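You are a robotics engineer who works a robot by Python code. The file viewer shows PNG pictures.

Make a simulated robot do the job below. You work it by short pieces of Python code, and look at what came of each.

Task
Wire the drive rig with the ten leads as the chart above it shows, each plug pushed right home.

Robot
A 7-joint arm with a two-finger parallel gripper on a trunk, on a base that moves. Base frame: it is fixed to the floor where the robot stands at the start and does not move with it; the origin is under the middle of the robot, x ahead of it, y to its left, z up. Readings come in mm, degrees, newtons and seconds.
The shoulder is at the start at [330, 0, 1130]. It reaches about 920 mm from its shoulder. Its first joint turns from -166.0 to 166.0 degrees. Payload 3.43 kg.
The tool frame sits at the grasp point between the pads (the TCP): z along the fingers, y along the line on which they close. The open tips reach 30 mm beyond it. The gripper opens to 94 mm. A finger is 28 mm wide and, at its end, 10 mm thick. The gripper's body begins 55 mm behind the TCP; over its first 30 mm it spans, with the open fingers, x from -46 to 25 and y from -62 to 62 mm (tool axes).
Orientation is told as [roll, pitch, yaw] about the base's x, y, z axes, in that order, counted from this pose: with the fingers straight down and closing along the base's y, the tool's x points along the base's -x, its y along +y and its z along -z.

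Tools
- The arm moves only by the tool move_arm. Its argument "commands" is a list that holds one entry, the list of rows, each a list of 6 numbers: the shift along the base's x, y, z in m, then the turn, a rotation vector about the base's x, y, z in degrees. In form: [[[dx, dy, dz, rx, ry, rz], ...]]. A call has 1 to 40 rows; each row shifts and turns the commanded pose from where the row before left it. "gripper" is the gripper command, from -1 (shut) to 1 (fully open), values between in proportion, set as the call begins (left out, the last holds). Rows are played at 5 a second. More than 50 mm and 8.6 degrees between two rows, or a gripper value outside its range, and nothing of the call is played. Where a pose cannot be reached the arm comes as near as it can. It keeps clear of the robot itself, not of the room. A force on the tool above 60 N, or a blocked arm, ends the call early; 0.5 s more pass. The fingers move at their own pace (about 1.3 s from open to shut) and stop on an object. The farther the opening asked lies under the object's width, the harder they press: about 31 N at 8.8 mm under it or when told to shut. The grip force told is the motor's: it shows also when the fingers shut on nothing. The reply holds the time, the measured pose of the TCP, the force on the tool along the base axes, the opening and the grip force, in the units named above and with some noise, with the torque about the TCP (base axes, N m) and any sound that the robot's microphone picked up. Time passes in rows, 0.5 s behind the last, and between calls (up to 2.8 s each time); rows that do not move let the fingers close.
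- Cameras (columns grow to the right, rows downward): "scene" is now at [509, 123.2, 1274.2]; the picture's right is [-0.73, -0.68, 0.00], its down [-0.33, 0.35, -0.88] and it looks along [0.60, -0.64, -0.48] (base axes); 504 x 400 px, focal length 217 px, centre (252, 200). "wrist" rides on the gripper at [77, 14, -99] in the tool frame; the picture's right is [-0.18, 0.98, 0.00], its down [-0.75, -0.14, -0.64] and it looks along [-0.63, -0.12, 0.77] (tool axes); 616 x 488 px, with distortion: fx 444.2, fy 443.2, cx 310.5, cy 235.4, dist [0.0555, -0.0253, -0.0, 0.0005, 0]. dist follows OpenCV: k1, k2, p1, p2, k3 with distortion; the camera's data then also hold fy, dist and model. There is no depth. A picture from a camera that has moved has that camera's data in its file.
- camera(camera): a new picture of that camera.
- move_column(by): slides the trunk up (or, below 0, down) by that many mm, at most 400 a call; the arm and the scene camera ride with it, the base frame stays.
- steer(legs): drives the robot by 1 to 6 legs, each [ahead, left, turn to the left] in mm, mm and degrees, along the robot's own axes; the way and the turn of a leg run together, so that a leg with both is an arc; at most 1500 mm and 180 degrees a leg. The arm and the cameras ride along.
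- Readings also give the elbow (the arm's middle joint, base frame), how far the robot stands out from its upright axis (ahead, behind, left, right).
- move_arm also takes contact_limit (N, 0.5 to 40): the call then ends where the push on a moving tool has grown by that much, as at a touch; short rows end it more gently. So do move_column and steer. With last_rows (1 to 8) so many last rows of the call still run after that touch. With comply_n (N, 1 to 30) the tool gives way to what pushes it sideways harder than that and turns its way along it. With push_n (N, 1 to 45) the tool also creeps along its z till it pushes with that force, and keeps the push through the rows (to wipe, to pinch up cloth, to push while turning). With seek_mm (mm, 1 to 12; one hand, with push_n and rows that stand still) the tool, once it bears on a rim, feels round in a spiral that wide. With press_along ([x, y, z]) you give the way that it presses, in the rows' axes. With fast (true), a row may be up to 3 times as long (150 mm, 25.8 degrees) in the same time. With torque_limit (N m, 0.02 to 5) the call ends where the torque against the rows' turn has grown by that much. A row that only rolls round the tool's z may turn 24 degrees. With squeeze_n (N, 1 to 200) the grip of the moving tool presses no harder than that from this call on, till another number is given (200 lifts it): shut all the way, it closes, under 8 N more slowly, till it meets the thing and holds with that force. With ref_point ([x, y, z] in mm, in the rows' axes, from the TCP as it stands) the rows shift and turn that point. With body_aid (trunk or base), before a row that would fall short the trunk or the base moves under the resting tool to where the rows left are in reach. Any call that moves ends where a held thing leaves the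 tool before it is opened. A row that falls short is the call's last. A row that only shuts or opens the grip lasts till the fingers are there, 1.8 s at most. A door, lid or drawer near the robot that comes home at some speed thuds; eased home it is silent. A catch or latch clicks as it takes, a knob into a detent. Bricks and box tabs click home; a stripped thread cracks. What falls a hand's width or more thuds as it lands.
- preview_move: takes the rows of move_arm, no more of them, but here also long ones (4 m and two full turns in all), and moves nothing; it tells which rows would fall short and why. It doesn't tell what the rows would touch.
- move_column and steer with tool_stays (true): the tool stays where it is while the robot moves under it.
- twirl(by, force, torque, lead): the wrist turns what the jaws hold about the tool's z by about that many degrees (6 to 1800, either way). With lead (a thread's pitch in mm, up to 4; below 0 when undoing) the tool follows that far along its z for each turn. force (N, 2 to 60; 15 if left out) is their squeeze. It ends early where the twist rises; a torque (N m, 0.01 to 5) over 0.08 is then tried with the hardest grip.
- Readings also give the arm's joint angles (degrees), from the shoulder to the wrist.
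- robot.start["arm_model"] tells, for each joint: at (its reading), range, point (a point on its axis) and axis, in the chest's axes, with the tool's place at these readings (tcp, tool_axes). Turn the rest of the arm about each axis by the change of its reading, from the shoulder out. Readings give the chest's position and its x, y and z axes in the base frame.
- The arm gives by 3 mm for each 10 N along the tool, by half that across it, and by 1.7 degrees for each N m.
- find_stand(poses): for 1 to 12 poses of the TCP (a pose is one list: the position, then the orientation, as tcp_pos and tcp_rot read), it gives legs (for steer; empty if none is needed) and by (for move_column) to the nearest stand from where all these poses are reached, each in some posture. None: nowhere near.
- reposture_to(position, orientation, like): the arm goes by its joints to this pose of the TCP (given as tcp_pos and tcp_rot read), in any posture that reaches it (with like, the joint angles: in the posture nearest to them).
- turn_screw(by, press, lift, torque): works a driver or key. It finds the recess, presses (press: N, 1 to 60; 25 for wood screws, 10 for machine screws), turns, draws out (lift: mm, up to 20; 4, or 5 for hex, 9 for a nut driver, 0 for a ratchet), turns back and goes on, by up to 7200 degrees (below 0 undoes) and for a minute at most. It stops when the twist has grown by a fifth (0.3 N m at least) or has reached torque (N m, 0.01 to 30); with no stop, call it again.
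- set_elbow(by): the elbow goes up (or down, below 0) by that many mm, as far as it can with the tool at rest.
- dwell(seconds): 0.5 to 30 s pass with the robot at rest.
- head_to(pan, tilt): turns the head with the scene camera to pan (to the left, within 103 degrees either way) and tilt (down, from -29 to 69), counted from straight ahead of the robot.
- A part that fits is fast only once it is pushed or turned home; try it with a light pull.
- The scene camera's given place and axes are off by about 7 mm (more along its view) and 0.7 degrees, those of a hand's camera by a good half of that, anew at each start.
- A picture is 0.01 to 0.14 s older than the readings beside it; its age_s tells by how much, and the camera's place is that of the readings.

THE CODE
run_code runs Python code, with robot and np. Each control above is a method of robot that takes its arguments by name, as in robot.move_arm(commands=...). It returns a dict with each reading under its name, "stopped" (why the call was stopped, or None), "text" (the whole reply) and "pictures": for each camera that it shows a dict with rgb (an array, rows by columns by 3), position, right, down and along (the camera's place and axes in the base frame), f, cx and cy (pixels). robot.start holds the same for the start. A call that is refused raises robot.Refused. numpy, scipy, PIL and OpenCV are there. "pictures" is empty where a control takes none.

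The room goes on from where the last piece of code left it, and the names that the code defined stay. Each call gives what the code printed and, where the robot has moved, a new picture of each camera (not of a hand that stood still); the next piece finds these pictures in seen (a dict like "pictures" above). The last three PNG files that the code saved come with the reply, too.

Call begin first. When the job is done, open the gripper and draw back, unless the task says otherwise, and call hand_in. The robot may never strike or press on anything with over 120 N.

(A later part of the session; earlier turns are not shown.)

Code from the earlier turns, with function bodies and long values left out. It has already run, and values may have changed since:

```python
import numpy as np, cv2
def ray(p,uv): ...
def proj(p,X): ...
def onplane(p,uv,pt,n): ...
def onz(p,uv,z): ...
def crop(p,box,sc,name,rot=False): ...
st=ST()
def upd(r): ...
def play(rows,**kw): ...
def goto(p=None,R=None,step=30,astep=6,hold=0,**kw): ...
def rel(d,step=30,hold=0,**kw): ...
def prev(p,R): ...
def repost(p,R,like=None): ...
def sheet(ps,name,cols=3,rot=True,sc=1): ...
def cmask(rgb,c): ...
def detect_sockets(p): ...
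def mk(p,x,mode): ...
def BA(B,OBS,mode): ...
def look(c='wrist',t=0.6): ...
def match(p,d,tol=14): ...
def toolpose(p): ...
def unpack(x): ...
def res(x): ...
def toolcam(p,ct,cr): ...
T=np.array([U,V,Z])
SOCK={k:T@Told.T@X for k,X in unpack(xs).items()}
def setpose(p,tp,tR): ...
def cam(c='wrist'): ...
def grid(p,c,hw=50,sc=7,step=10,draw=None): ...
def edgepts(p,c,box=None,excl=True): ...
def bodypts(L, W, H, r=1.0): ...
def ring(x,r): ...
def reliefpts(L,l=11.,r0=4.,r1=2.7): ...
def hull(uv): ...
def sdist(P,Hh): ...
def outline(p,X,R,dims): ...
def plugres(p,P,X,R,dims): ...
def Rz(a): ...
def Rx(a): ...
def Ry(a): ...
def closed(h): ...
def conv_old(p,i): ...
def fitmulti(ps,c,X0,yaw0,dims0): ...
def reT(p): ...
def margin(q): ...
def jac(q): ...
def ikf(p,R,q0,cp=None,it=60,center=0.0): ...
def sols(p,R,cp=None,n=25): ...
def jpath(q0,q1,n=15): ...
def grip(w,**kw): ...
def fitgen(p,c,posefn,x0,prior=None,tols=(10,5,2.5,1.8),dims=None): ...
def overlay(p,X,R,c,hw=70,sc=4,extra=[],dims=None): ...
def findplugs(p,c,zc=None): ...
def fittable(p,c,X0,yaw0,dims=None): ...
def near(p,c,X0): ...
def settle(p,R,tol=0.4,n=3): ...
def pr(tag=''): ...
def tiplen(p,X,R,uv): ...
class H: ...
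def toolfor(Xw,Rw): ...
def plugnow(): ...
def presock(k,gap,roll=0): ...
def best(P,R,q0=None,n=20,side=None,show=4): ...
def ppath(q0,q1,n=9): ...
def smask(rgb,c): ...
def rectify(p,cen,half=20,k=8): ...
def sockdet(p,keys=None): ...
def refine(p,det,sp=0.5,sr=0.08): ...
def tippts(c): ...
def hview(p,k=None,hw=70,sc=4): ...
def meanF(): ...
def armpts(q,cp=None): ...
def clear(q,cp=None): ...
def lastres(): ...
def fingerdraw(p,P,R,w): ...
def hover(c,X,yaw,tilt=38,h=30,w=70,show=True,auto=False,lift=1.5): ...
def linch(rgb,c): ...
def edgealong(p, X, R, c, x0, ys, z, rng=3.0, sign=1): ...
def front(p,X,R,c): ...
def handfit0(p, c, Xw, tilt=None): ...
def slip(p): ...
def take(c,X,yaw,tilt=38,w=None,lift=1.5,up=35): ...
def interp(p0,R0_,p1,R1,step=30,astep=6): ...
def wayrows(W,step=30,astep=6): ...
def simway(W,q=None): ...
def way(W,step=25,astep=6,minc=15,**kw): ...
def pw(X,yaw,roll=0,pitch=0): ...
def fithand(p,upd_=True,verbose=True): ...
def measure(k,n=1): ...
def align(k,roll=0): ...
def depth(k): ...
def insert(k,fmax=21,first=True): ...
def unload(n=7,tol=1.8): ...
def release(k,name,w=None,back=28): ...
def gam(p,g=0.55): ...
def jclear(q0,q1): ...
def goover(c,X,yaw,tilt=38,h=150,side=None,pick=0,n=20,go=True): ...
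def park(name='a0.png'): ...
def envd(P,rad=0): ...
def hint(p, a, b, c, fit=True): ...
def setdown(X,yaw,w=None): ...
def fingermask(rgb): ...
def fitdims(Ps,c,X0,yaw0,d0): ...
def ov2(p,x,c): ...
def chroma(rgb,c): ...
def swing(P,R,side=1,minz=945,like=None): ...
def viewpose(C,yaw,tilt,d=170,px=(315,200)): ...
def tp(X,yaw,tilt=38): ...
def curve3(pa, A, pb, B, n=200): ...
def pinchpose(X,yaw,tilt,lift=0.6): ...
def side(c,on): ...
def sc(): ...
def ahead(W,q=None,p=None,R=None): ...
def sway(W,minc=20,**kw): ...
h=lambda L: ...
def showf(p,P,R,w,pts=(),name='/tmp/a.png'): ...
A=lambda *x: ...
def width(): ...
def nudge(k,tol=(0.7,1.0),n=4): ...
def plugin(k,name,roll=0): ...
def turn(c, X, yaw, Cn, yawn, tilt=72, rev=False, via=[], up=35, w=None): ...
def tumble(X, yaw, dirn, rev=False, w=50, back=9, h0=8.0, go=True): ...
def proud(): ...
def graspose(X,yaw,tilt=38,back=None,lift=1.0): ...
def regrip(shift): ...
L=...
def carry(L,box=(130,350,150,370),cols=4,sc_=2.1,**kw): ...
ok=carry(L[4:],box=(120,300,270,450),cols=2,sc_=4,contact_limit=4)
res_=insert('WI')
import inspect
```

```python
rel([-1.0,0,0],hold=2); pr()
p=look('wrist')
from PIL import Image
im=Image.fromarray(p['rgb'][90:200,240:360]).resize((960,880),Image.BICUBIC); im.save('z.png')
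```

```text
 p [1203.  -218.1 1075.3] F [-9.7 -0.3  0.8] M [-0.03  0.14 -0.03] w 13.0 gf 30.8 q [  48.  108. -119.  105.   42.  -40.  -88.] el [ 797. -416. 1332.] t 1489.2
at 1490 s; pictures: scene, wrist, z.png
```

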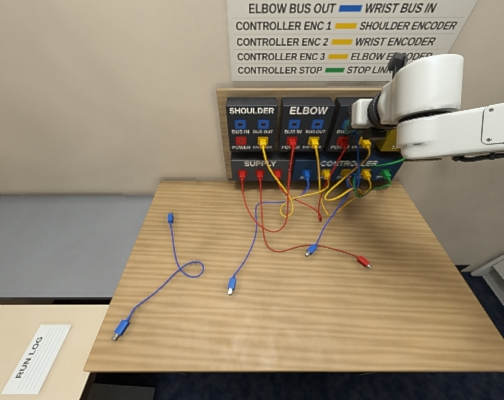

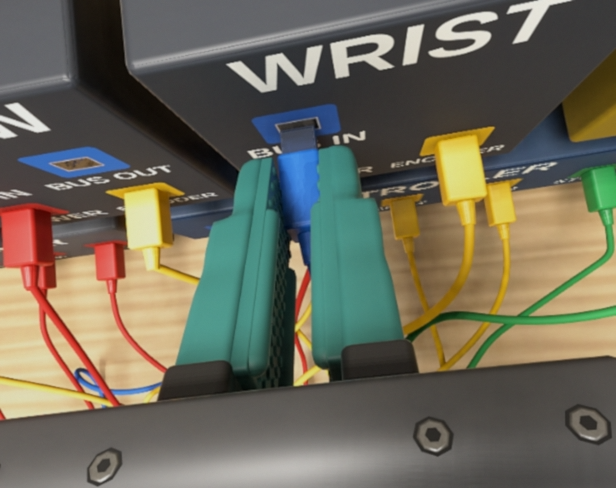

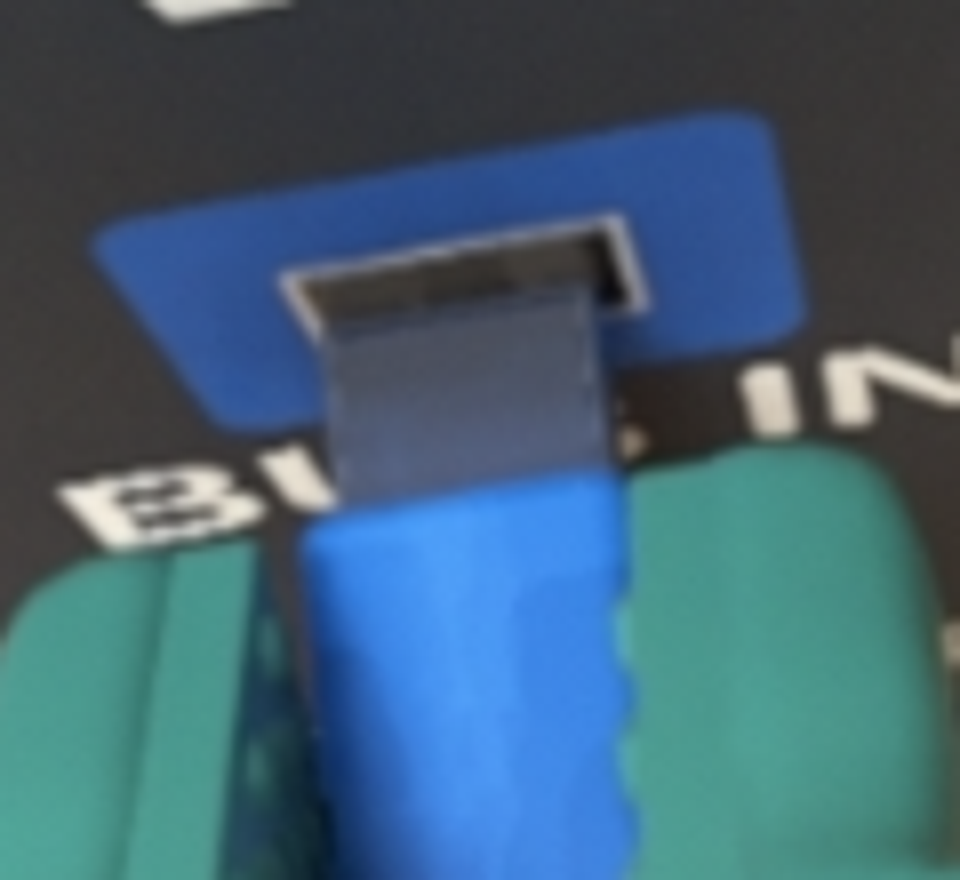

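```python
def zc(name='z.png',box=(240,90,360,200),s=8):
    p=look('wrist')
    Image.fromarray(p['rgb'][box[1]:box[3],box[0]:box[2]]).resize(((box[2]-box[0])*s,(box[3]-box[1])*s),Image.BICUBIC).save(name)
    return p
pr()
rel([-3.0,0,0],hold=3); pr()
p=zc()
print(st.r['text'])
```

```text
p [1203.  -218.1 1075.3] F [-9.  -0.7  1.8] M [-0.02  0.14 -0.03] w 13.0 gf 30.6 q [  48.  108. -119.  105.   42.  -40.  -88.] el [ 797. -416. 1332.] t 1489.8 
 p [1203.6 -217.9 1074.6] F [-1.4  0.7 -0.1] M [ 0.04 -0.01  0.  ] w 13.0 gf 31.3 q [  48.  108. -119.  106.   41.  -41.  -88.] el [ 796. -415. 1328.] t 1490.7 
time: 1491.4
tcp_pos: [1054.0, -620.8, 1074.4]
tcp_rot: [-0.4, 48.0, 159.4]
force: [-1.3, -0.3, 0.3]
mean force: [-0.95, 0.54, -0.06]
torque: [0.03, 0.01, -0.01]
grip_width: 13.0
grip_force: 31.4
joint angles: [48.5, 107.9, -118.6, 105.6, 41.1, -40.7, -88.0]
elbow: [603.3, -665.0, 1328.4]
trunk travel left (down, up): [-427.0, 183.0]
robot x, y, heading: [126.9, -231.7, -19.2]
stands out: [1034.0, 450.0, 336.0, 333.0]
chest position: [439.0, -344.1, 1232.4]
chest axes: [[0.9424, -0.3345, -0.0002], [0.3345, 0.9424, 0.0], [0.0002, -0.0001, 1.0]]
head pan, tilt: [0.1, 48.1]
at 1491 s; pictures: scene, wrist, z.png
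```

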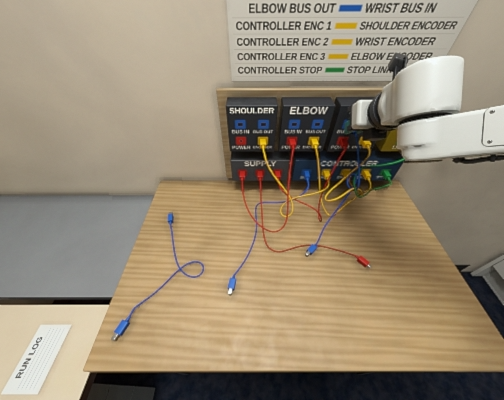

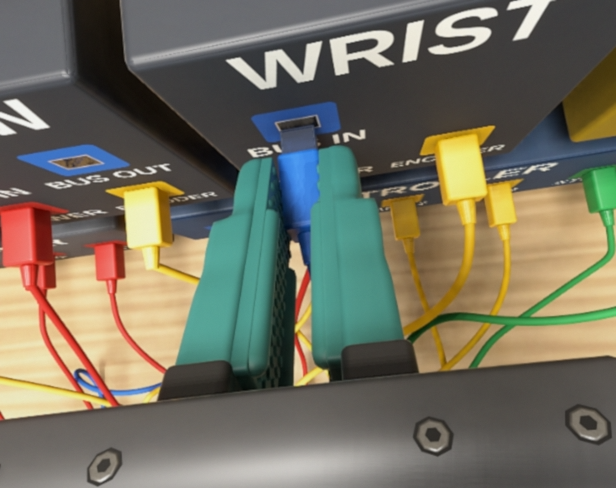

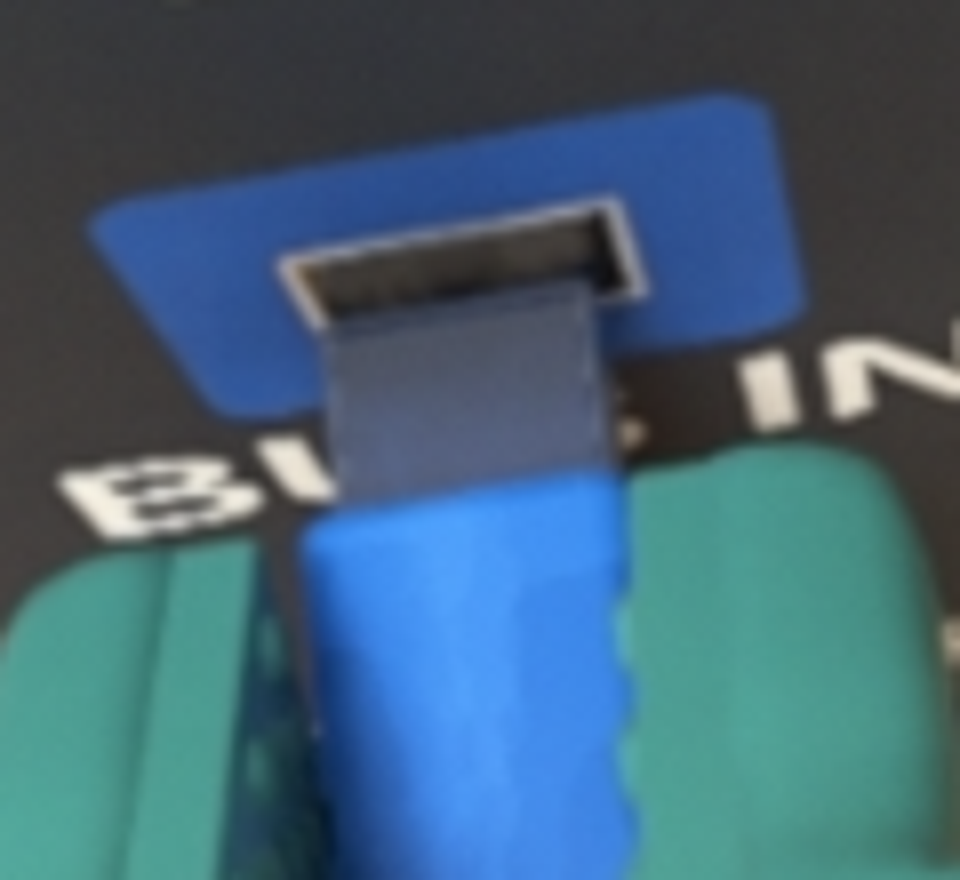

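```python
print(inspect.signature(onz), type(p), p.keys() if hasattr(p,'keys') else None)
import cv2
def ray_(p,px):
    K=np.array([[444.2,0,310.5],[0,443.2,235.4],[0,0,1]]); D=np.array([0.0555,-0.0253,0,0.0005,0])
    n=cv2.undistortPoints(np.array([[px]],float),K,D)[0,0]
    return n
print({k:(v if k!='rgb' else None) for k,v in p.items()})
print(T)
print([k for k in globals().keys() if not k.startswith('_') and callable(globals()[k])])
```

```text
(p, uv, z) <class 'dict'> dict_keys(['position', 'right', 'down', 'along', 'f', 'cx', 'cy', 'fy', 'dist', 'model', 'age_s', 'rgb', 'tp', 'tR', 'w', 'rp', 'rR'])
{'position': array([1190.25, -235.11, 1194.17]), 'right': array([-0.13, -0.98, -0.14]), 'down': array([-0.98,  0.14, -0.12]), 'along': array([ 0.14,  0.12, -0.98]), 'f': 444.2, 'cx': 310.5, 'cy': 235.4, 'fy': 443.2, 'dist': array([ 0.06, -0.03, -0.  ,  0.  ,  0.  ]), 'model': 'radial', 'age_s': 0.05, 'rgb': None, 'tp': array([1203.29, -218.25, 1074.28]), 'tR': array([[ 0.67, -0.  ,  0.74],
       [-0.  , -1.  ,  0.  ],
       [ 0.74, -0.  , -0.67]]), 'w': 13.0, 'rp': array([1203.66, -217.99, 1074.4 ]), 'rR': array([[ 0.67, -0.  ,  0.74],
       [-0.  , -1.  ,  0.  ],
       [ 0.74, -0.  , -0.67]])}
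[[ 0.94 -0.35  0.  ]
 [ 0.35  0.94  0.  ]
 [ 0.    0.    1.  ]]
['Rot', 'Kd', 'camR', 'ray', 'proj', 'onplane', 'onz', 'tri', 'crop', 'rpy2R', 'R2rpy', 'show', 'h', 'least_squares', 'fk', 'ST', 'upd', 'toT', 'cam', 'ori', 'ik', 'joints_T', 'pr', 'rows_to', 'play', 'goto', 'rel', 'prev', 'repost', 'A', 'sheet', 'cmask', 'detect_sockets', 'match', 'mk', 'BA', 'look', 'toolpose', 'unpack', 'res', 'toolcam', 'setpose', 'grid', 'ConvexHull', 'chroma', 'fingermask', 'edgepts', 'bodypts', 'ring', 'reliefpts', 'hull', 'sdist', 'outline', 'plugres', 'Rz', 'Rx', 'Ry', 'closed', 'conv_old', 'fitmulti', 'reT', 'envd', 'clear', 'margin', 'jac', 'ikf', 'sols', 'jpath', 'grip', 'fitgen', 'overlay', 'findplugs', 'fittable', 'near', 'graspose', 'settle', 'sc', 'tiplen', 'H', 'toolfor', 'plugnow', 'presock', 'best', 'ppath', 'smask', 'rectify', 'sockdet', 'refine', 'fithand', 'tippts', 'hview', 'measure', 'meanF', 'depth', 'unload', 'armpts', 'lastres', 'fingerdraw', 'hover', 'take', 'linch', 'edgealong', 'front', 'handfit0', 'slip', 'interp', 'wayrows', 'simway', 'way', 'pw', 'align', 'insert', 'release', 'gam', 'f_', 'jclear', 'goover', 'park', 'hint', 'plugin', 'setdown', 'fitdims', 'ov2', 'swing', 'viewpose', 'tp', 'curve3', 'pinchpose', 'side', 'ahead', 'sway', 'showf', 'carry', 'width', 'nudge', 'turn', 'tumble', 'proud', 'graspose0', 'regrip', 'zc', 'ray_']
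at 1491 s; pictures: none, as the robot has not moved
```

```python
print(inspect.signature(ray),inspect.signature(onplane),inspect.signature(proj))
def onu(p,uv,u=1248.7):
    n=ray_(p,uv); d=p['right']*n[0]+p['down']*n[1]+p['along']
    t=(u-p['position'][0])/d[0]; return p['position']+t*d
def zp(x,y,box=(240,90),s=8): return (box[0]+x/s-0.5, box[1]+y/s-0.5)
for nm,xy in dict(TL=(282,262),TR=(618,200),BR=(646,296),BL=(318,330),bl=(328,322),br=(592,278),pTL=(88,222),pTR=(768,90),pBR=(808,322),pBL=(232,422)).items():
    print(nm,onu(p,zp(*xy)).round(1))
```

```text
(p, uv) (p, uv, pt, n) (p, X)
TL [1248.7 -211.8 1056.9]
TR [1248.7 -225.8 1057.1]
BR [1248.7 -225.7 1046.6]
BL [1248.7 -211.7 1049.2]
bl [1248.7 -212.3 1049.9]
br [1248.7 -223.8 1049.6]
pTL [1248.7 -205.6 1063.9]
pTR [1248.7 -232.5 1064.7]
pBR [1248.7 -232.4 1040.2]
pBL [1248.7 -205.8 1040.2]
at 1491 s; pictures: none, as the robot has not moved
```

```python
rel([-2.0,0,0],hold=1)
rel([0,-0.6,2.5],hold=2); pr()
p=zc('z0.png')
for i in range(6):
    rel([1.0,0,0],hold=3); F=meanF(); print(i,F.round(1),np.round(st.p,1) if hasattr(st,'p') else '')
    if F[0]<-4: break
p=zc()
print(vars(st).keys())
```

```text
p [1201.1 -219.2 1076.4] F [-0.7  0.3  0.1] M [-0.01  0.02  0.  ] w 13.0 gf 31.2 q [  49.  108. -118.  106.   41.  -41.  -88.] el [ 795. -420. 1333.] t 1492.7 
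0 [-0.5  0.  -0.9] [1201.4 -219.3 1076.8]
1 [-0.2 -0.3 -0.3] [1204.4 -220.4 1078.2]
2 [-0.6  0.1 -0.4] [1205.1 -219.5 1076.2]
3 [-1.5  0.2  0.3] [1205.8 -219.8 1076.8]
4 [-2.8  0.2  1.4] [1206.2 -219.7 1077. ]
5 [-2.9  0.1  1.7] [1205.9 -218.6 1078.5]
dict_keys(['r', 'p', 'R', 'F', 'M', 'q', 'w', 'gf', 'cp', 'cR'])
at 1499 s; pictures: scene, wrist, z0.png, z.png
```

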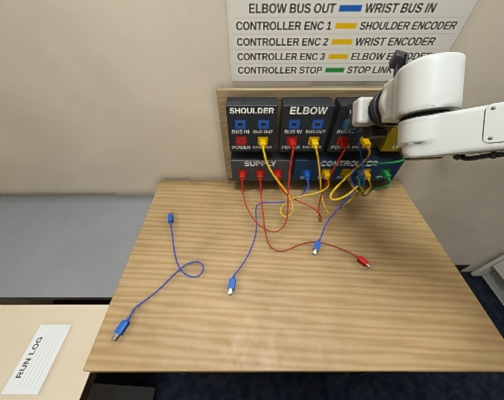

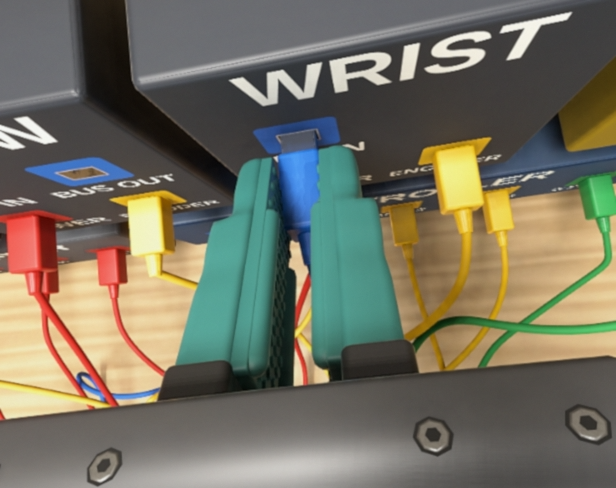

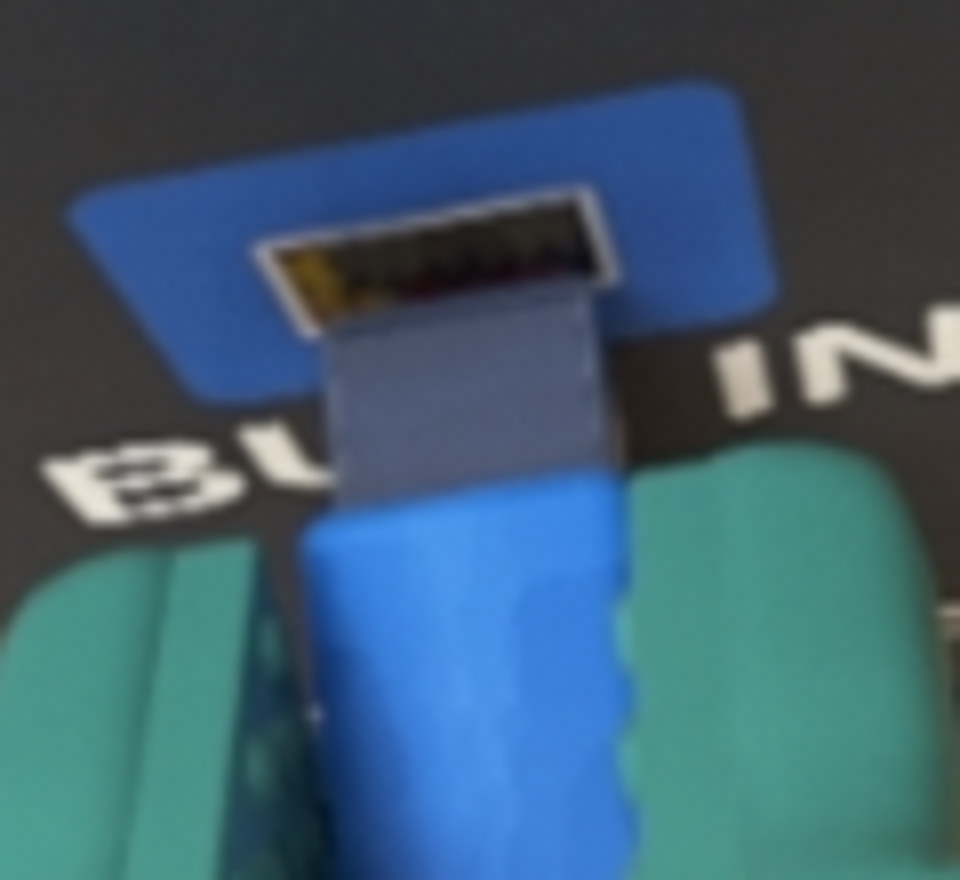

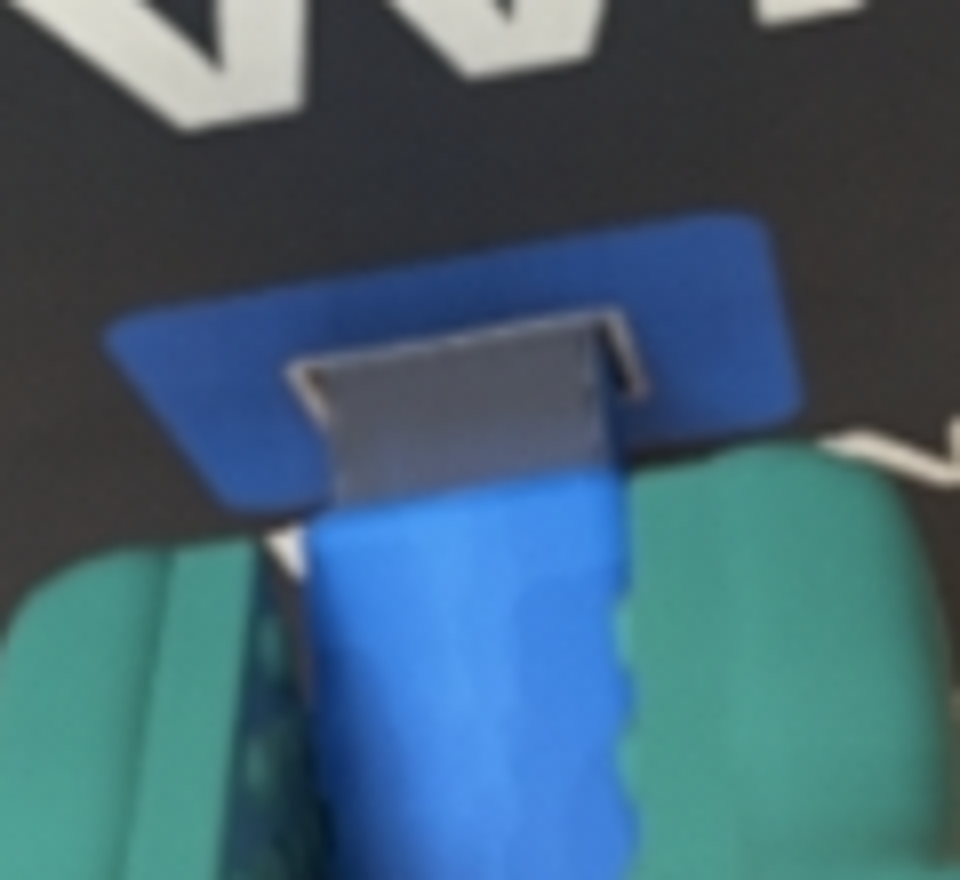

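```python
r=insert('WI',first=False); print(r); pr()
p=zc()
```

```text
[3.2 1.  3.7] [-4.8 -0.1  3. ]  
   [5.  0.4 3.6] [-5.9 -0.3  1.2]  
   [5.6 0.4 3.7] [-6.1 -0.2  1.2]  
   [5.  1.  4.2] [-9.2 -0.3  1.6]  
   [5.  1.2 4.5] [-13.7  -0.7   1.9]  
   [5.2 1.  4.4] [-14.   -0.8   1. ]  
   [6.6 2.6 4.2] [-18.4  -1.    0.7]  
   [7.9 1.9 3.4] [-21.7  -0.7   1.1]  
nosnap
 p [1212.6 -217.1 1078.6] F [-21.3  -0.6  -0.1] M [-0.15  0.34 -0.01] w 13.0 gf 31.5 q [  47.  109. -119.  104.   45.  -40.  -90.] el [ 801. -406. 1333.] t 1506.6
at 1507 s; pictures: scene, wrist, z.png
```

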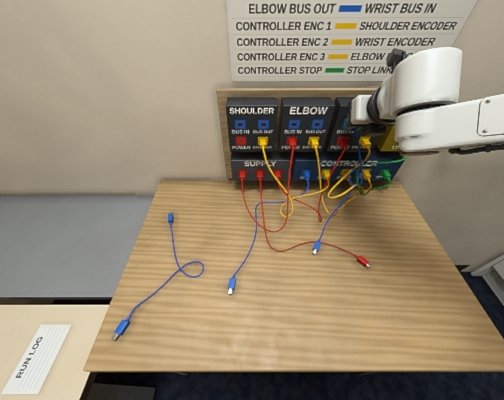

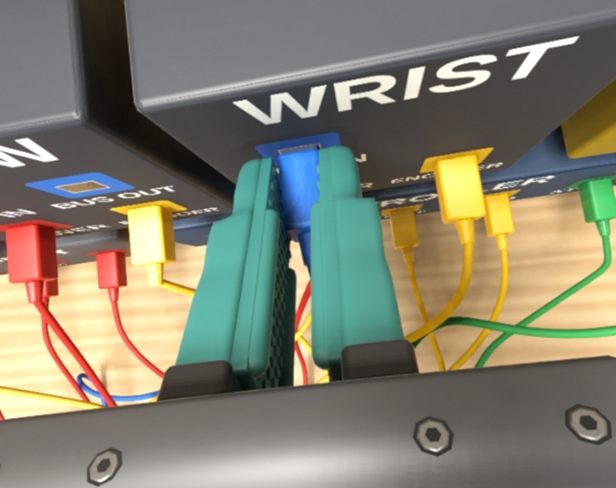

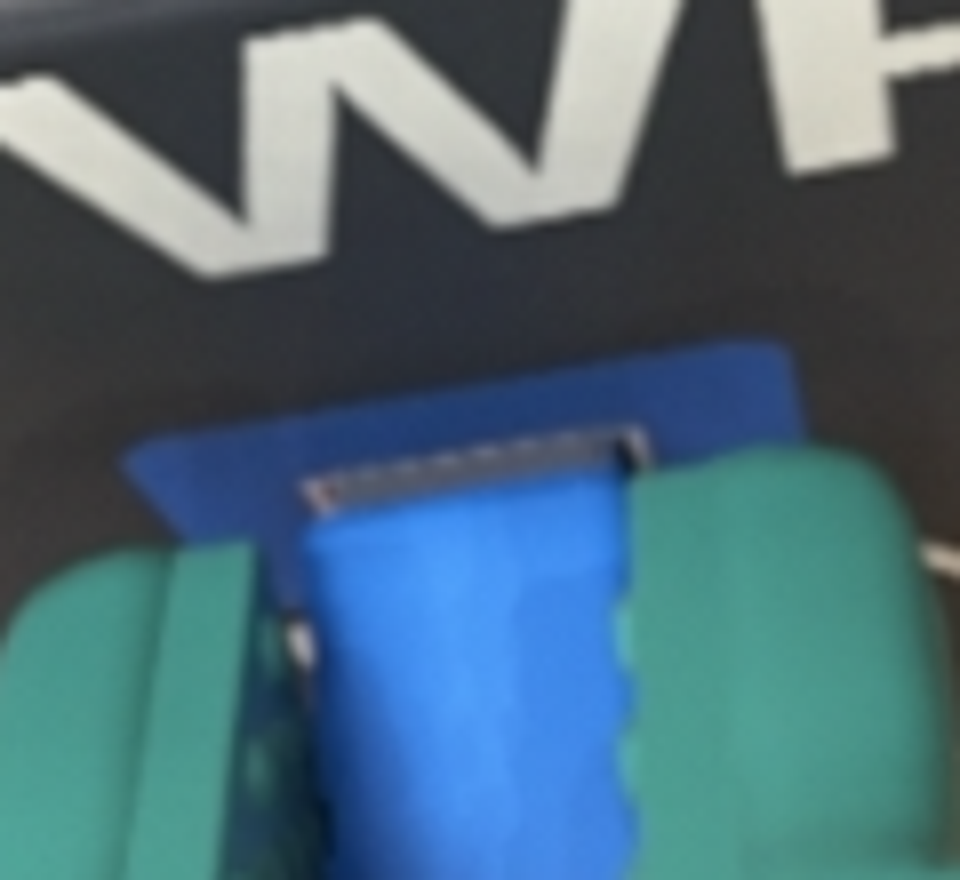

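```python
def couple(k):
    P=np.array([1250,SOCK[k][0],SOCK[k][1]]) if len(SOCK[k])==2 else np.array(SOCK[k],float)
    Fs=[];Ms=[]
    for i in range(3):
        rel([0,0,0],hold=1); Fs.append(st.F.copy()); Ms.append(st.M.copy())
    F=np.mean(Fs,0); M=np.mean(Ms,0)
    return F, M-np.cross((P-st.p)/1000,F), P
def twist(rv,P,d=(0,0,0)):
    rp=T.T@(P-st.p); row=list(T.T@np.array(d,float)/1000)+list(T.T@np.array(rv,float))
    r=robot.move_arm(commands=[[row,[0]*6]],ref_point=[float(x) for x in rp]); upd(r); return r
print(SOCK['WI'])
rel([-3.5,0,0],hold=1)
F,C,P=couple('WI'); print(F.round(1),C.round(3),P)
```

```text
[1248.71 -218.12 1052.5 ]
[-9.2  0.1 -0.4] [-0.09 -0.15  0.03] [1248.71 -218.12 1052.5 ]
at 1509 s; pictures: scene, wrist
```

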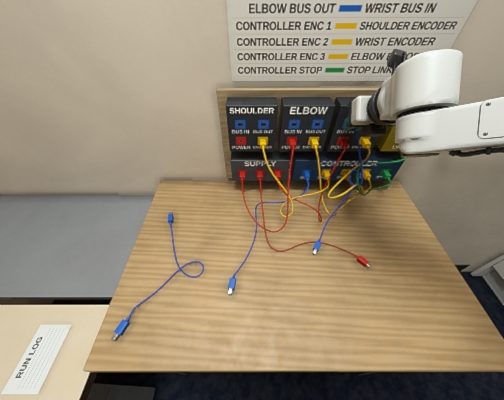

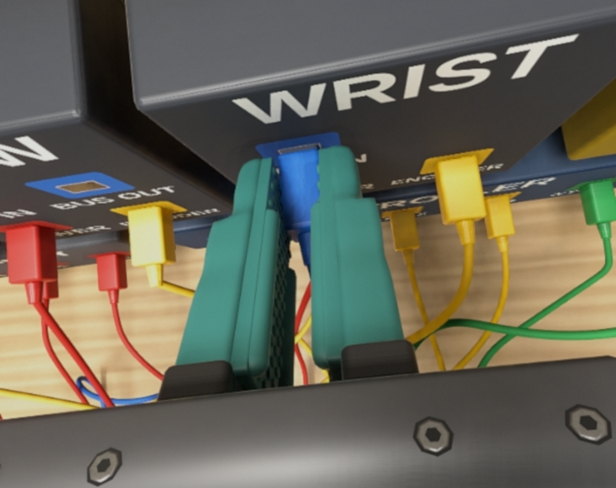

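```python
for i in range(3):
    rv=[-0.7 if C[0]<-0.04 else 0,-1.5,0]
    twist(rv,P+[3,0,0])
    F,C,P=couple('WI'); print(F.round(1),C.round(3)); pr()
    if C[1]>-0.04: break
p=zc()
```

```text
[-9.8 -0.3 -0.5] [ 0.06 -0.14 -0.01]
 p [1211.1 -216.7 1076.9] F [-10.2  -0.1  -0.4] M [ 0.06  0.13 -0.05] w 13.0 gf 31.2 q [  48.  107. -118.  104.   40.  -41.  -88.] el [ 799. -413. 1326.] t 1511.2 
[-9.7  0.7 -1.2] [ 0.03 -0.14 -0.04]
 p [1209.2 -218.  1076.1] F [-9.8  0.5 -0.8] M [ 0.07  0.14 -0.01] w 13.0 gf 31.1 q [  48.  106. -118.  104.   38.  -42.  -87.] el [ 795. -413. 1320.] t 1513.2 
[-9.2  0.1 -1.5] [ 0.03 -0.09 -0.02]
 p [1210.3 -217.5 1075. ] F [-9.1  0.7 -1.3] M [ 0.01  0.18 -0.01] w 13.0 gf 31.1 q [  49.  105. -118.  105.   34.  -43.  -86.] el [ 799. -420. 1310.] t 1515.2
at 1516 s; pictures: scene, wrist, z.png
```

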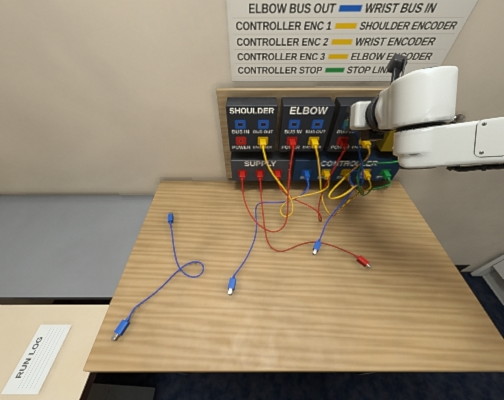

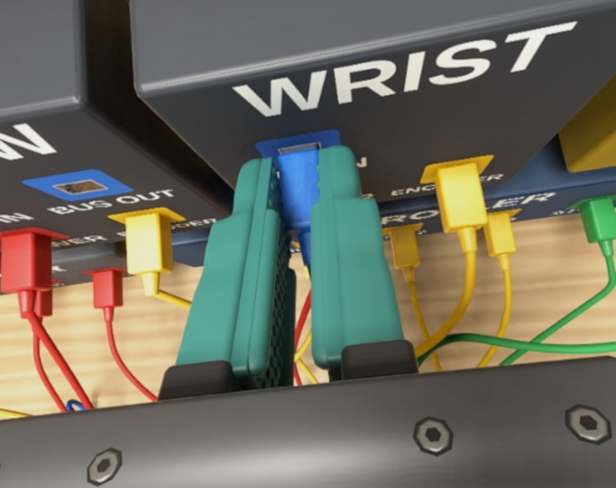

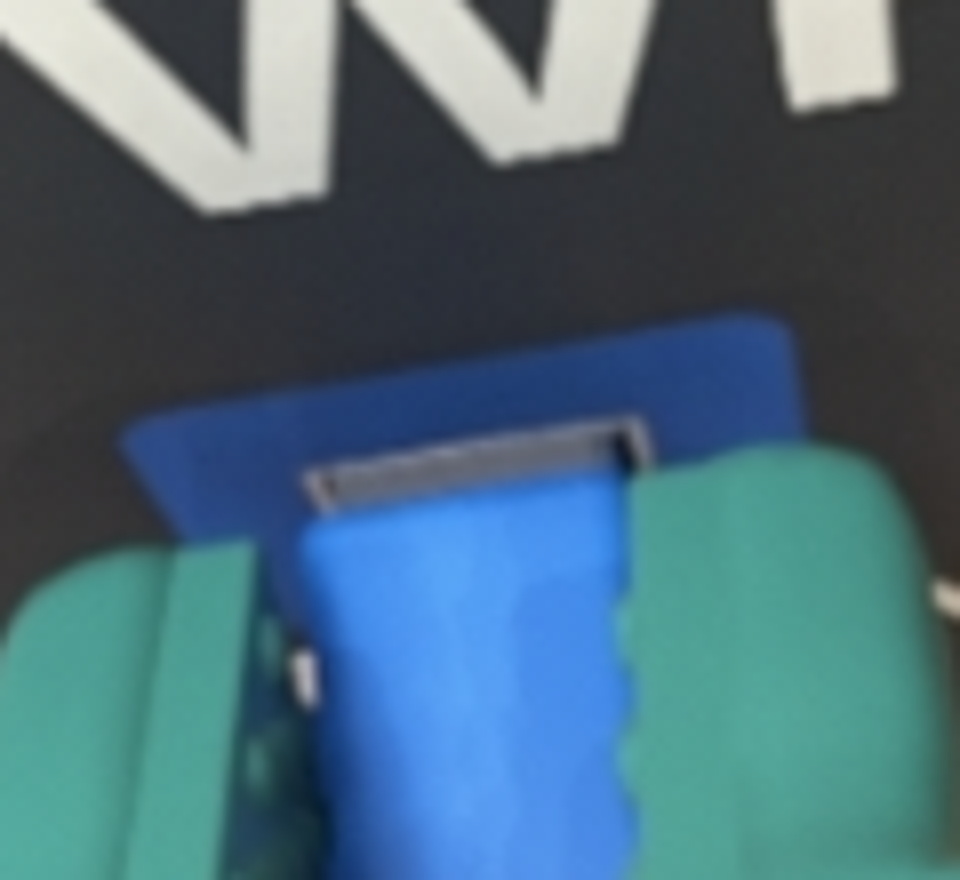

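```python
for i in range(2):
    twist([0,-1.5,0],P+[3,0,0],(0,0,-0.2))
    F,C,P=couple('WI'); print(F.round(1),C.round(3))
    if C[1]>-0.05: break
for i in range(5):
    rel([1,0,0],hold=3); F=meanF(); print(F.round(1),(st.M-np.cross((P-st.p)/1000,F)).round(2),st.p.round(1),[l for l in st.r['text'].split('\n') if 'sound' in l or 'click' in l])
    if F[0]<-19: break
p=zc()
```

```text
[-9.6 -0.3 -1.5] [ 0.02 -0.08  0.  ]
[-9.3 -0.6 -1.3] [ 0.01 -0.08  0.  ]
[-11.3  -0.8   0.2] [ 0.01 -0.03 -0.01] [1209.6 -217.4 1073.2] []
[-10.1   0.4  -0.5] [ 0.01 -0.05  0.06] [1211.6 -217.3 1074.2] []
[-9.9  0.  -0.6] [-0.01 -0.05  0.  ] [1212.2 -217.8 1071.7] []
[-10.   -0.6  -0.3] [ 0.   -0.05  0.02] [1212.8 -216.8 1072.9] []
[-10.7   0.4  -0. ] [ 0.01 -0.06  0.02] [1213.2 -217.  1072.9] []
at 1525 s; pictures: scene, wrist, z.png
```

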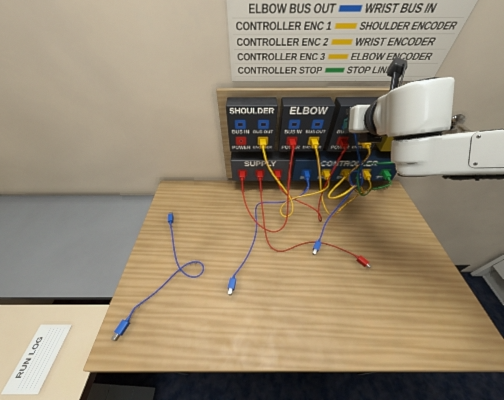

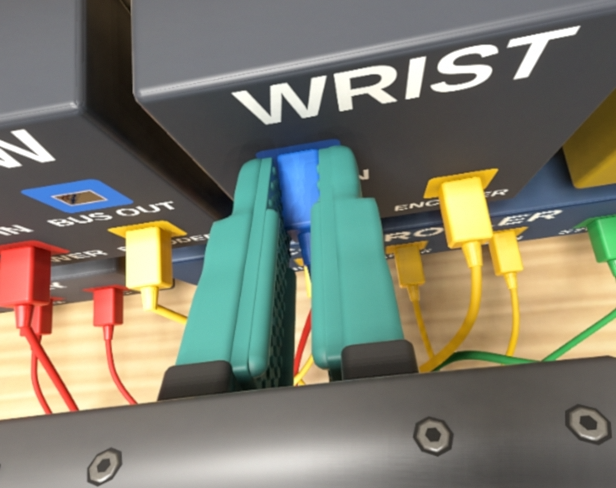

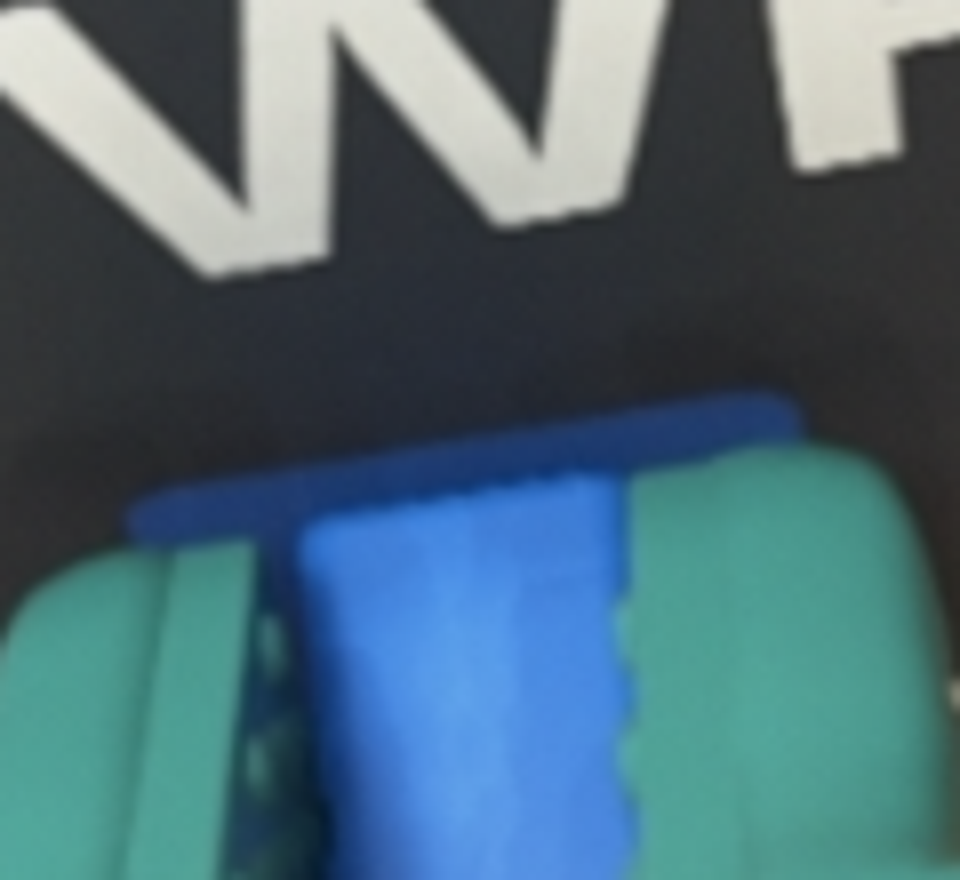

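```python
for i in range(6):
    rel([0.9,0,0],hold=3); F=meanF(); print(F.round(1),(st.M-np.cross((P-st.p)/1000,F)).round(2),st.p.round(1),{k:v for k,v in st.r.items() if 'sound' in k or 'hear' in k or 'mic' in k})
    if F[0]<-17: break
print(st.r['text'])
p=zc()
```

```text
[-14.6  -0.7   0. ] [ 0.01 -0.13  0.  ] [1213.4 -216.9 1072.9] {}
[-14.6  -0.7   0.4] [ 0.03 -0.09  0.04] [1213.4 -216.9 1072.9] {}
[-17.4  -1.3   0.3] [-0.   -0.15  0.03] [1213.2 -217.3 1072.7] {}
time: 1527.6
tcp_pos: [1063.2, -623.5, 1072.7]
tcp_rot: [0.6, 54.8, 159.8]
force: [-17.1, 5.5, 0.5]
mean force: [-16.75, 4.82, 0.26]
torque: [0.04, 0.19, -0.03]
grip_width: 13.0
grip_force: 30.7
joint angles: [49.5, 102.2, -117.1, 104.2, 28.4, -43.6, -83.7]
elbow: [602.0, -672.2, 1294.2]
joints allow a turn about the tool's z of: [360.0, -80.0]
trunk travel left (down, up): [-427.0, 183.0]
robot x, y, heading: [126.8, -231.7, -19.2]
stands out: [1045.0, 450.0, 336.0, 341.0]
chest position: [439.9, -343.9, 1232.1]
chest axes: [[0.9424, -0.3345, 0.0003], [0.3345, 0.9424, 0.0001], [-0.0003, 0.0001, 1.0]]
head pan, tilt: [0.1, 48.1]
at 1528 s; pictures: scene, wrist, z.png
```

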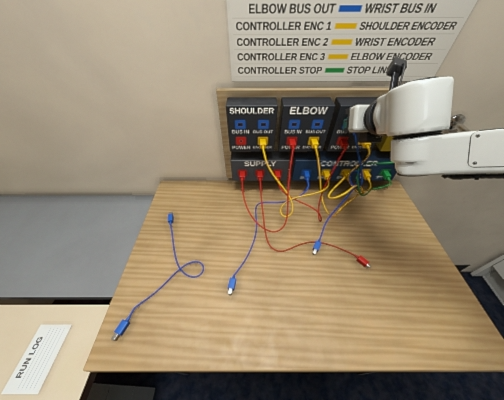

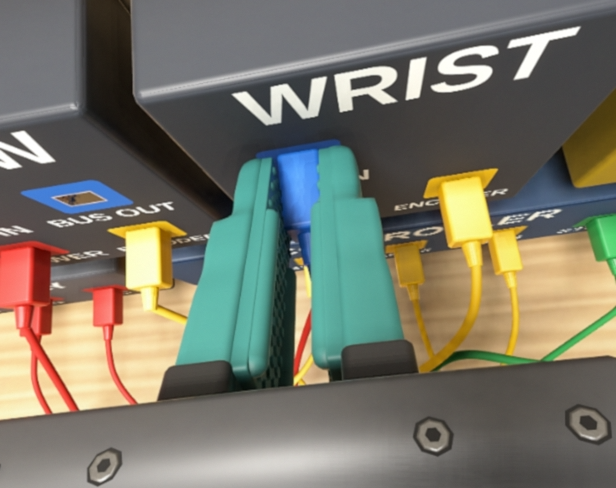

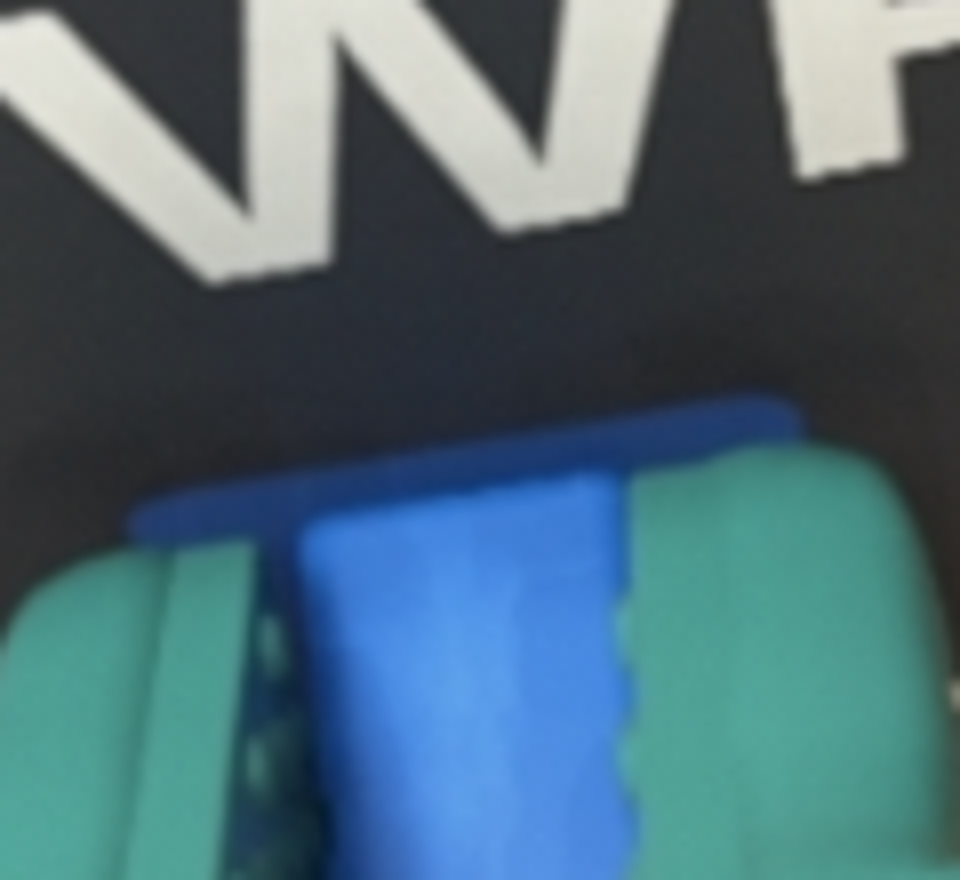

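```python
rel([-5,0,0],hold=3); print(meanF().round(1))
for i in range(4):
    rel([-0.8,0,0],hold=3); F=meanF(); print(F.round(1),st.p.round(1))
    if F[0]>3.5: break
zc('z0.png')
rel([5,0,0],hold=3); print(meanF().round(1))
for i in range(4):
    if meanF()[0]<-15.5: break
    rel([0.9,0,0],hold=3); print(meanF().round(1),st.p.round(1))
zc('z1.png')
release('WI','B2'); pr()
```

```text
[-4.5 -0.6 -0.2]
[-1.2 -0.4 -1.4] [1212.9 -217.4 1072.3]
[-1.5 -0.  -2.3] [1212.9 -217.4 1072.3]
[ 1.4  0.2 -2.6] [1212.9 -217.4 1072.3]
[ 4.6  0.5 -3.5] [1212.9 -217.4 1072.3]
[-8.6 -0.4 -1.2]
[-12.    0.5  -1.4] [1213.1 -217.5 1072.6]
[-15.   -0.1  -1.1] [1213.2 -217.6 1072.7]
[-14.6   0.6  -1.6] [1213.2 -217.6 1072.7]
[-17.4   0.2  -1.6] [1213.2 -217.6 1072.8]
unloaded [ 1.6  0.2 -0.4]
slip 0.05 seen {'EO': [-1.0, 0.1]} corr [-0.15  0.72  0.24] tip-sock [12.18  0.58  3.24] ypr [-0.3 -7.6 -0.4]
body front to plate 0.88
 p [1193.4 -216.4 1091.9] F [-0.2 -0.1  0.4] M [-0.02 -0.01  0.  ] w 25.1 gf 0.0 q [  52.  104. -116.  110.   28.  -46.  -82.] el [ 784. -436. 1311.] t 1544.9 
 p [1193.4 -216.4 1091.9] F [-0.2 -0.1  0.4] M [-0.02 -0.01  0.  ] w 25.1 gf 0.0 q [  52.  104. -116.  110.   28.  -46.  -82.] el [ 784. -436. 1311.] t 1544.9
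at 1545 s; pictures: scene, wrist, z0.png, z1.png, a1.png
```

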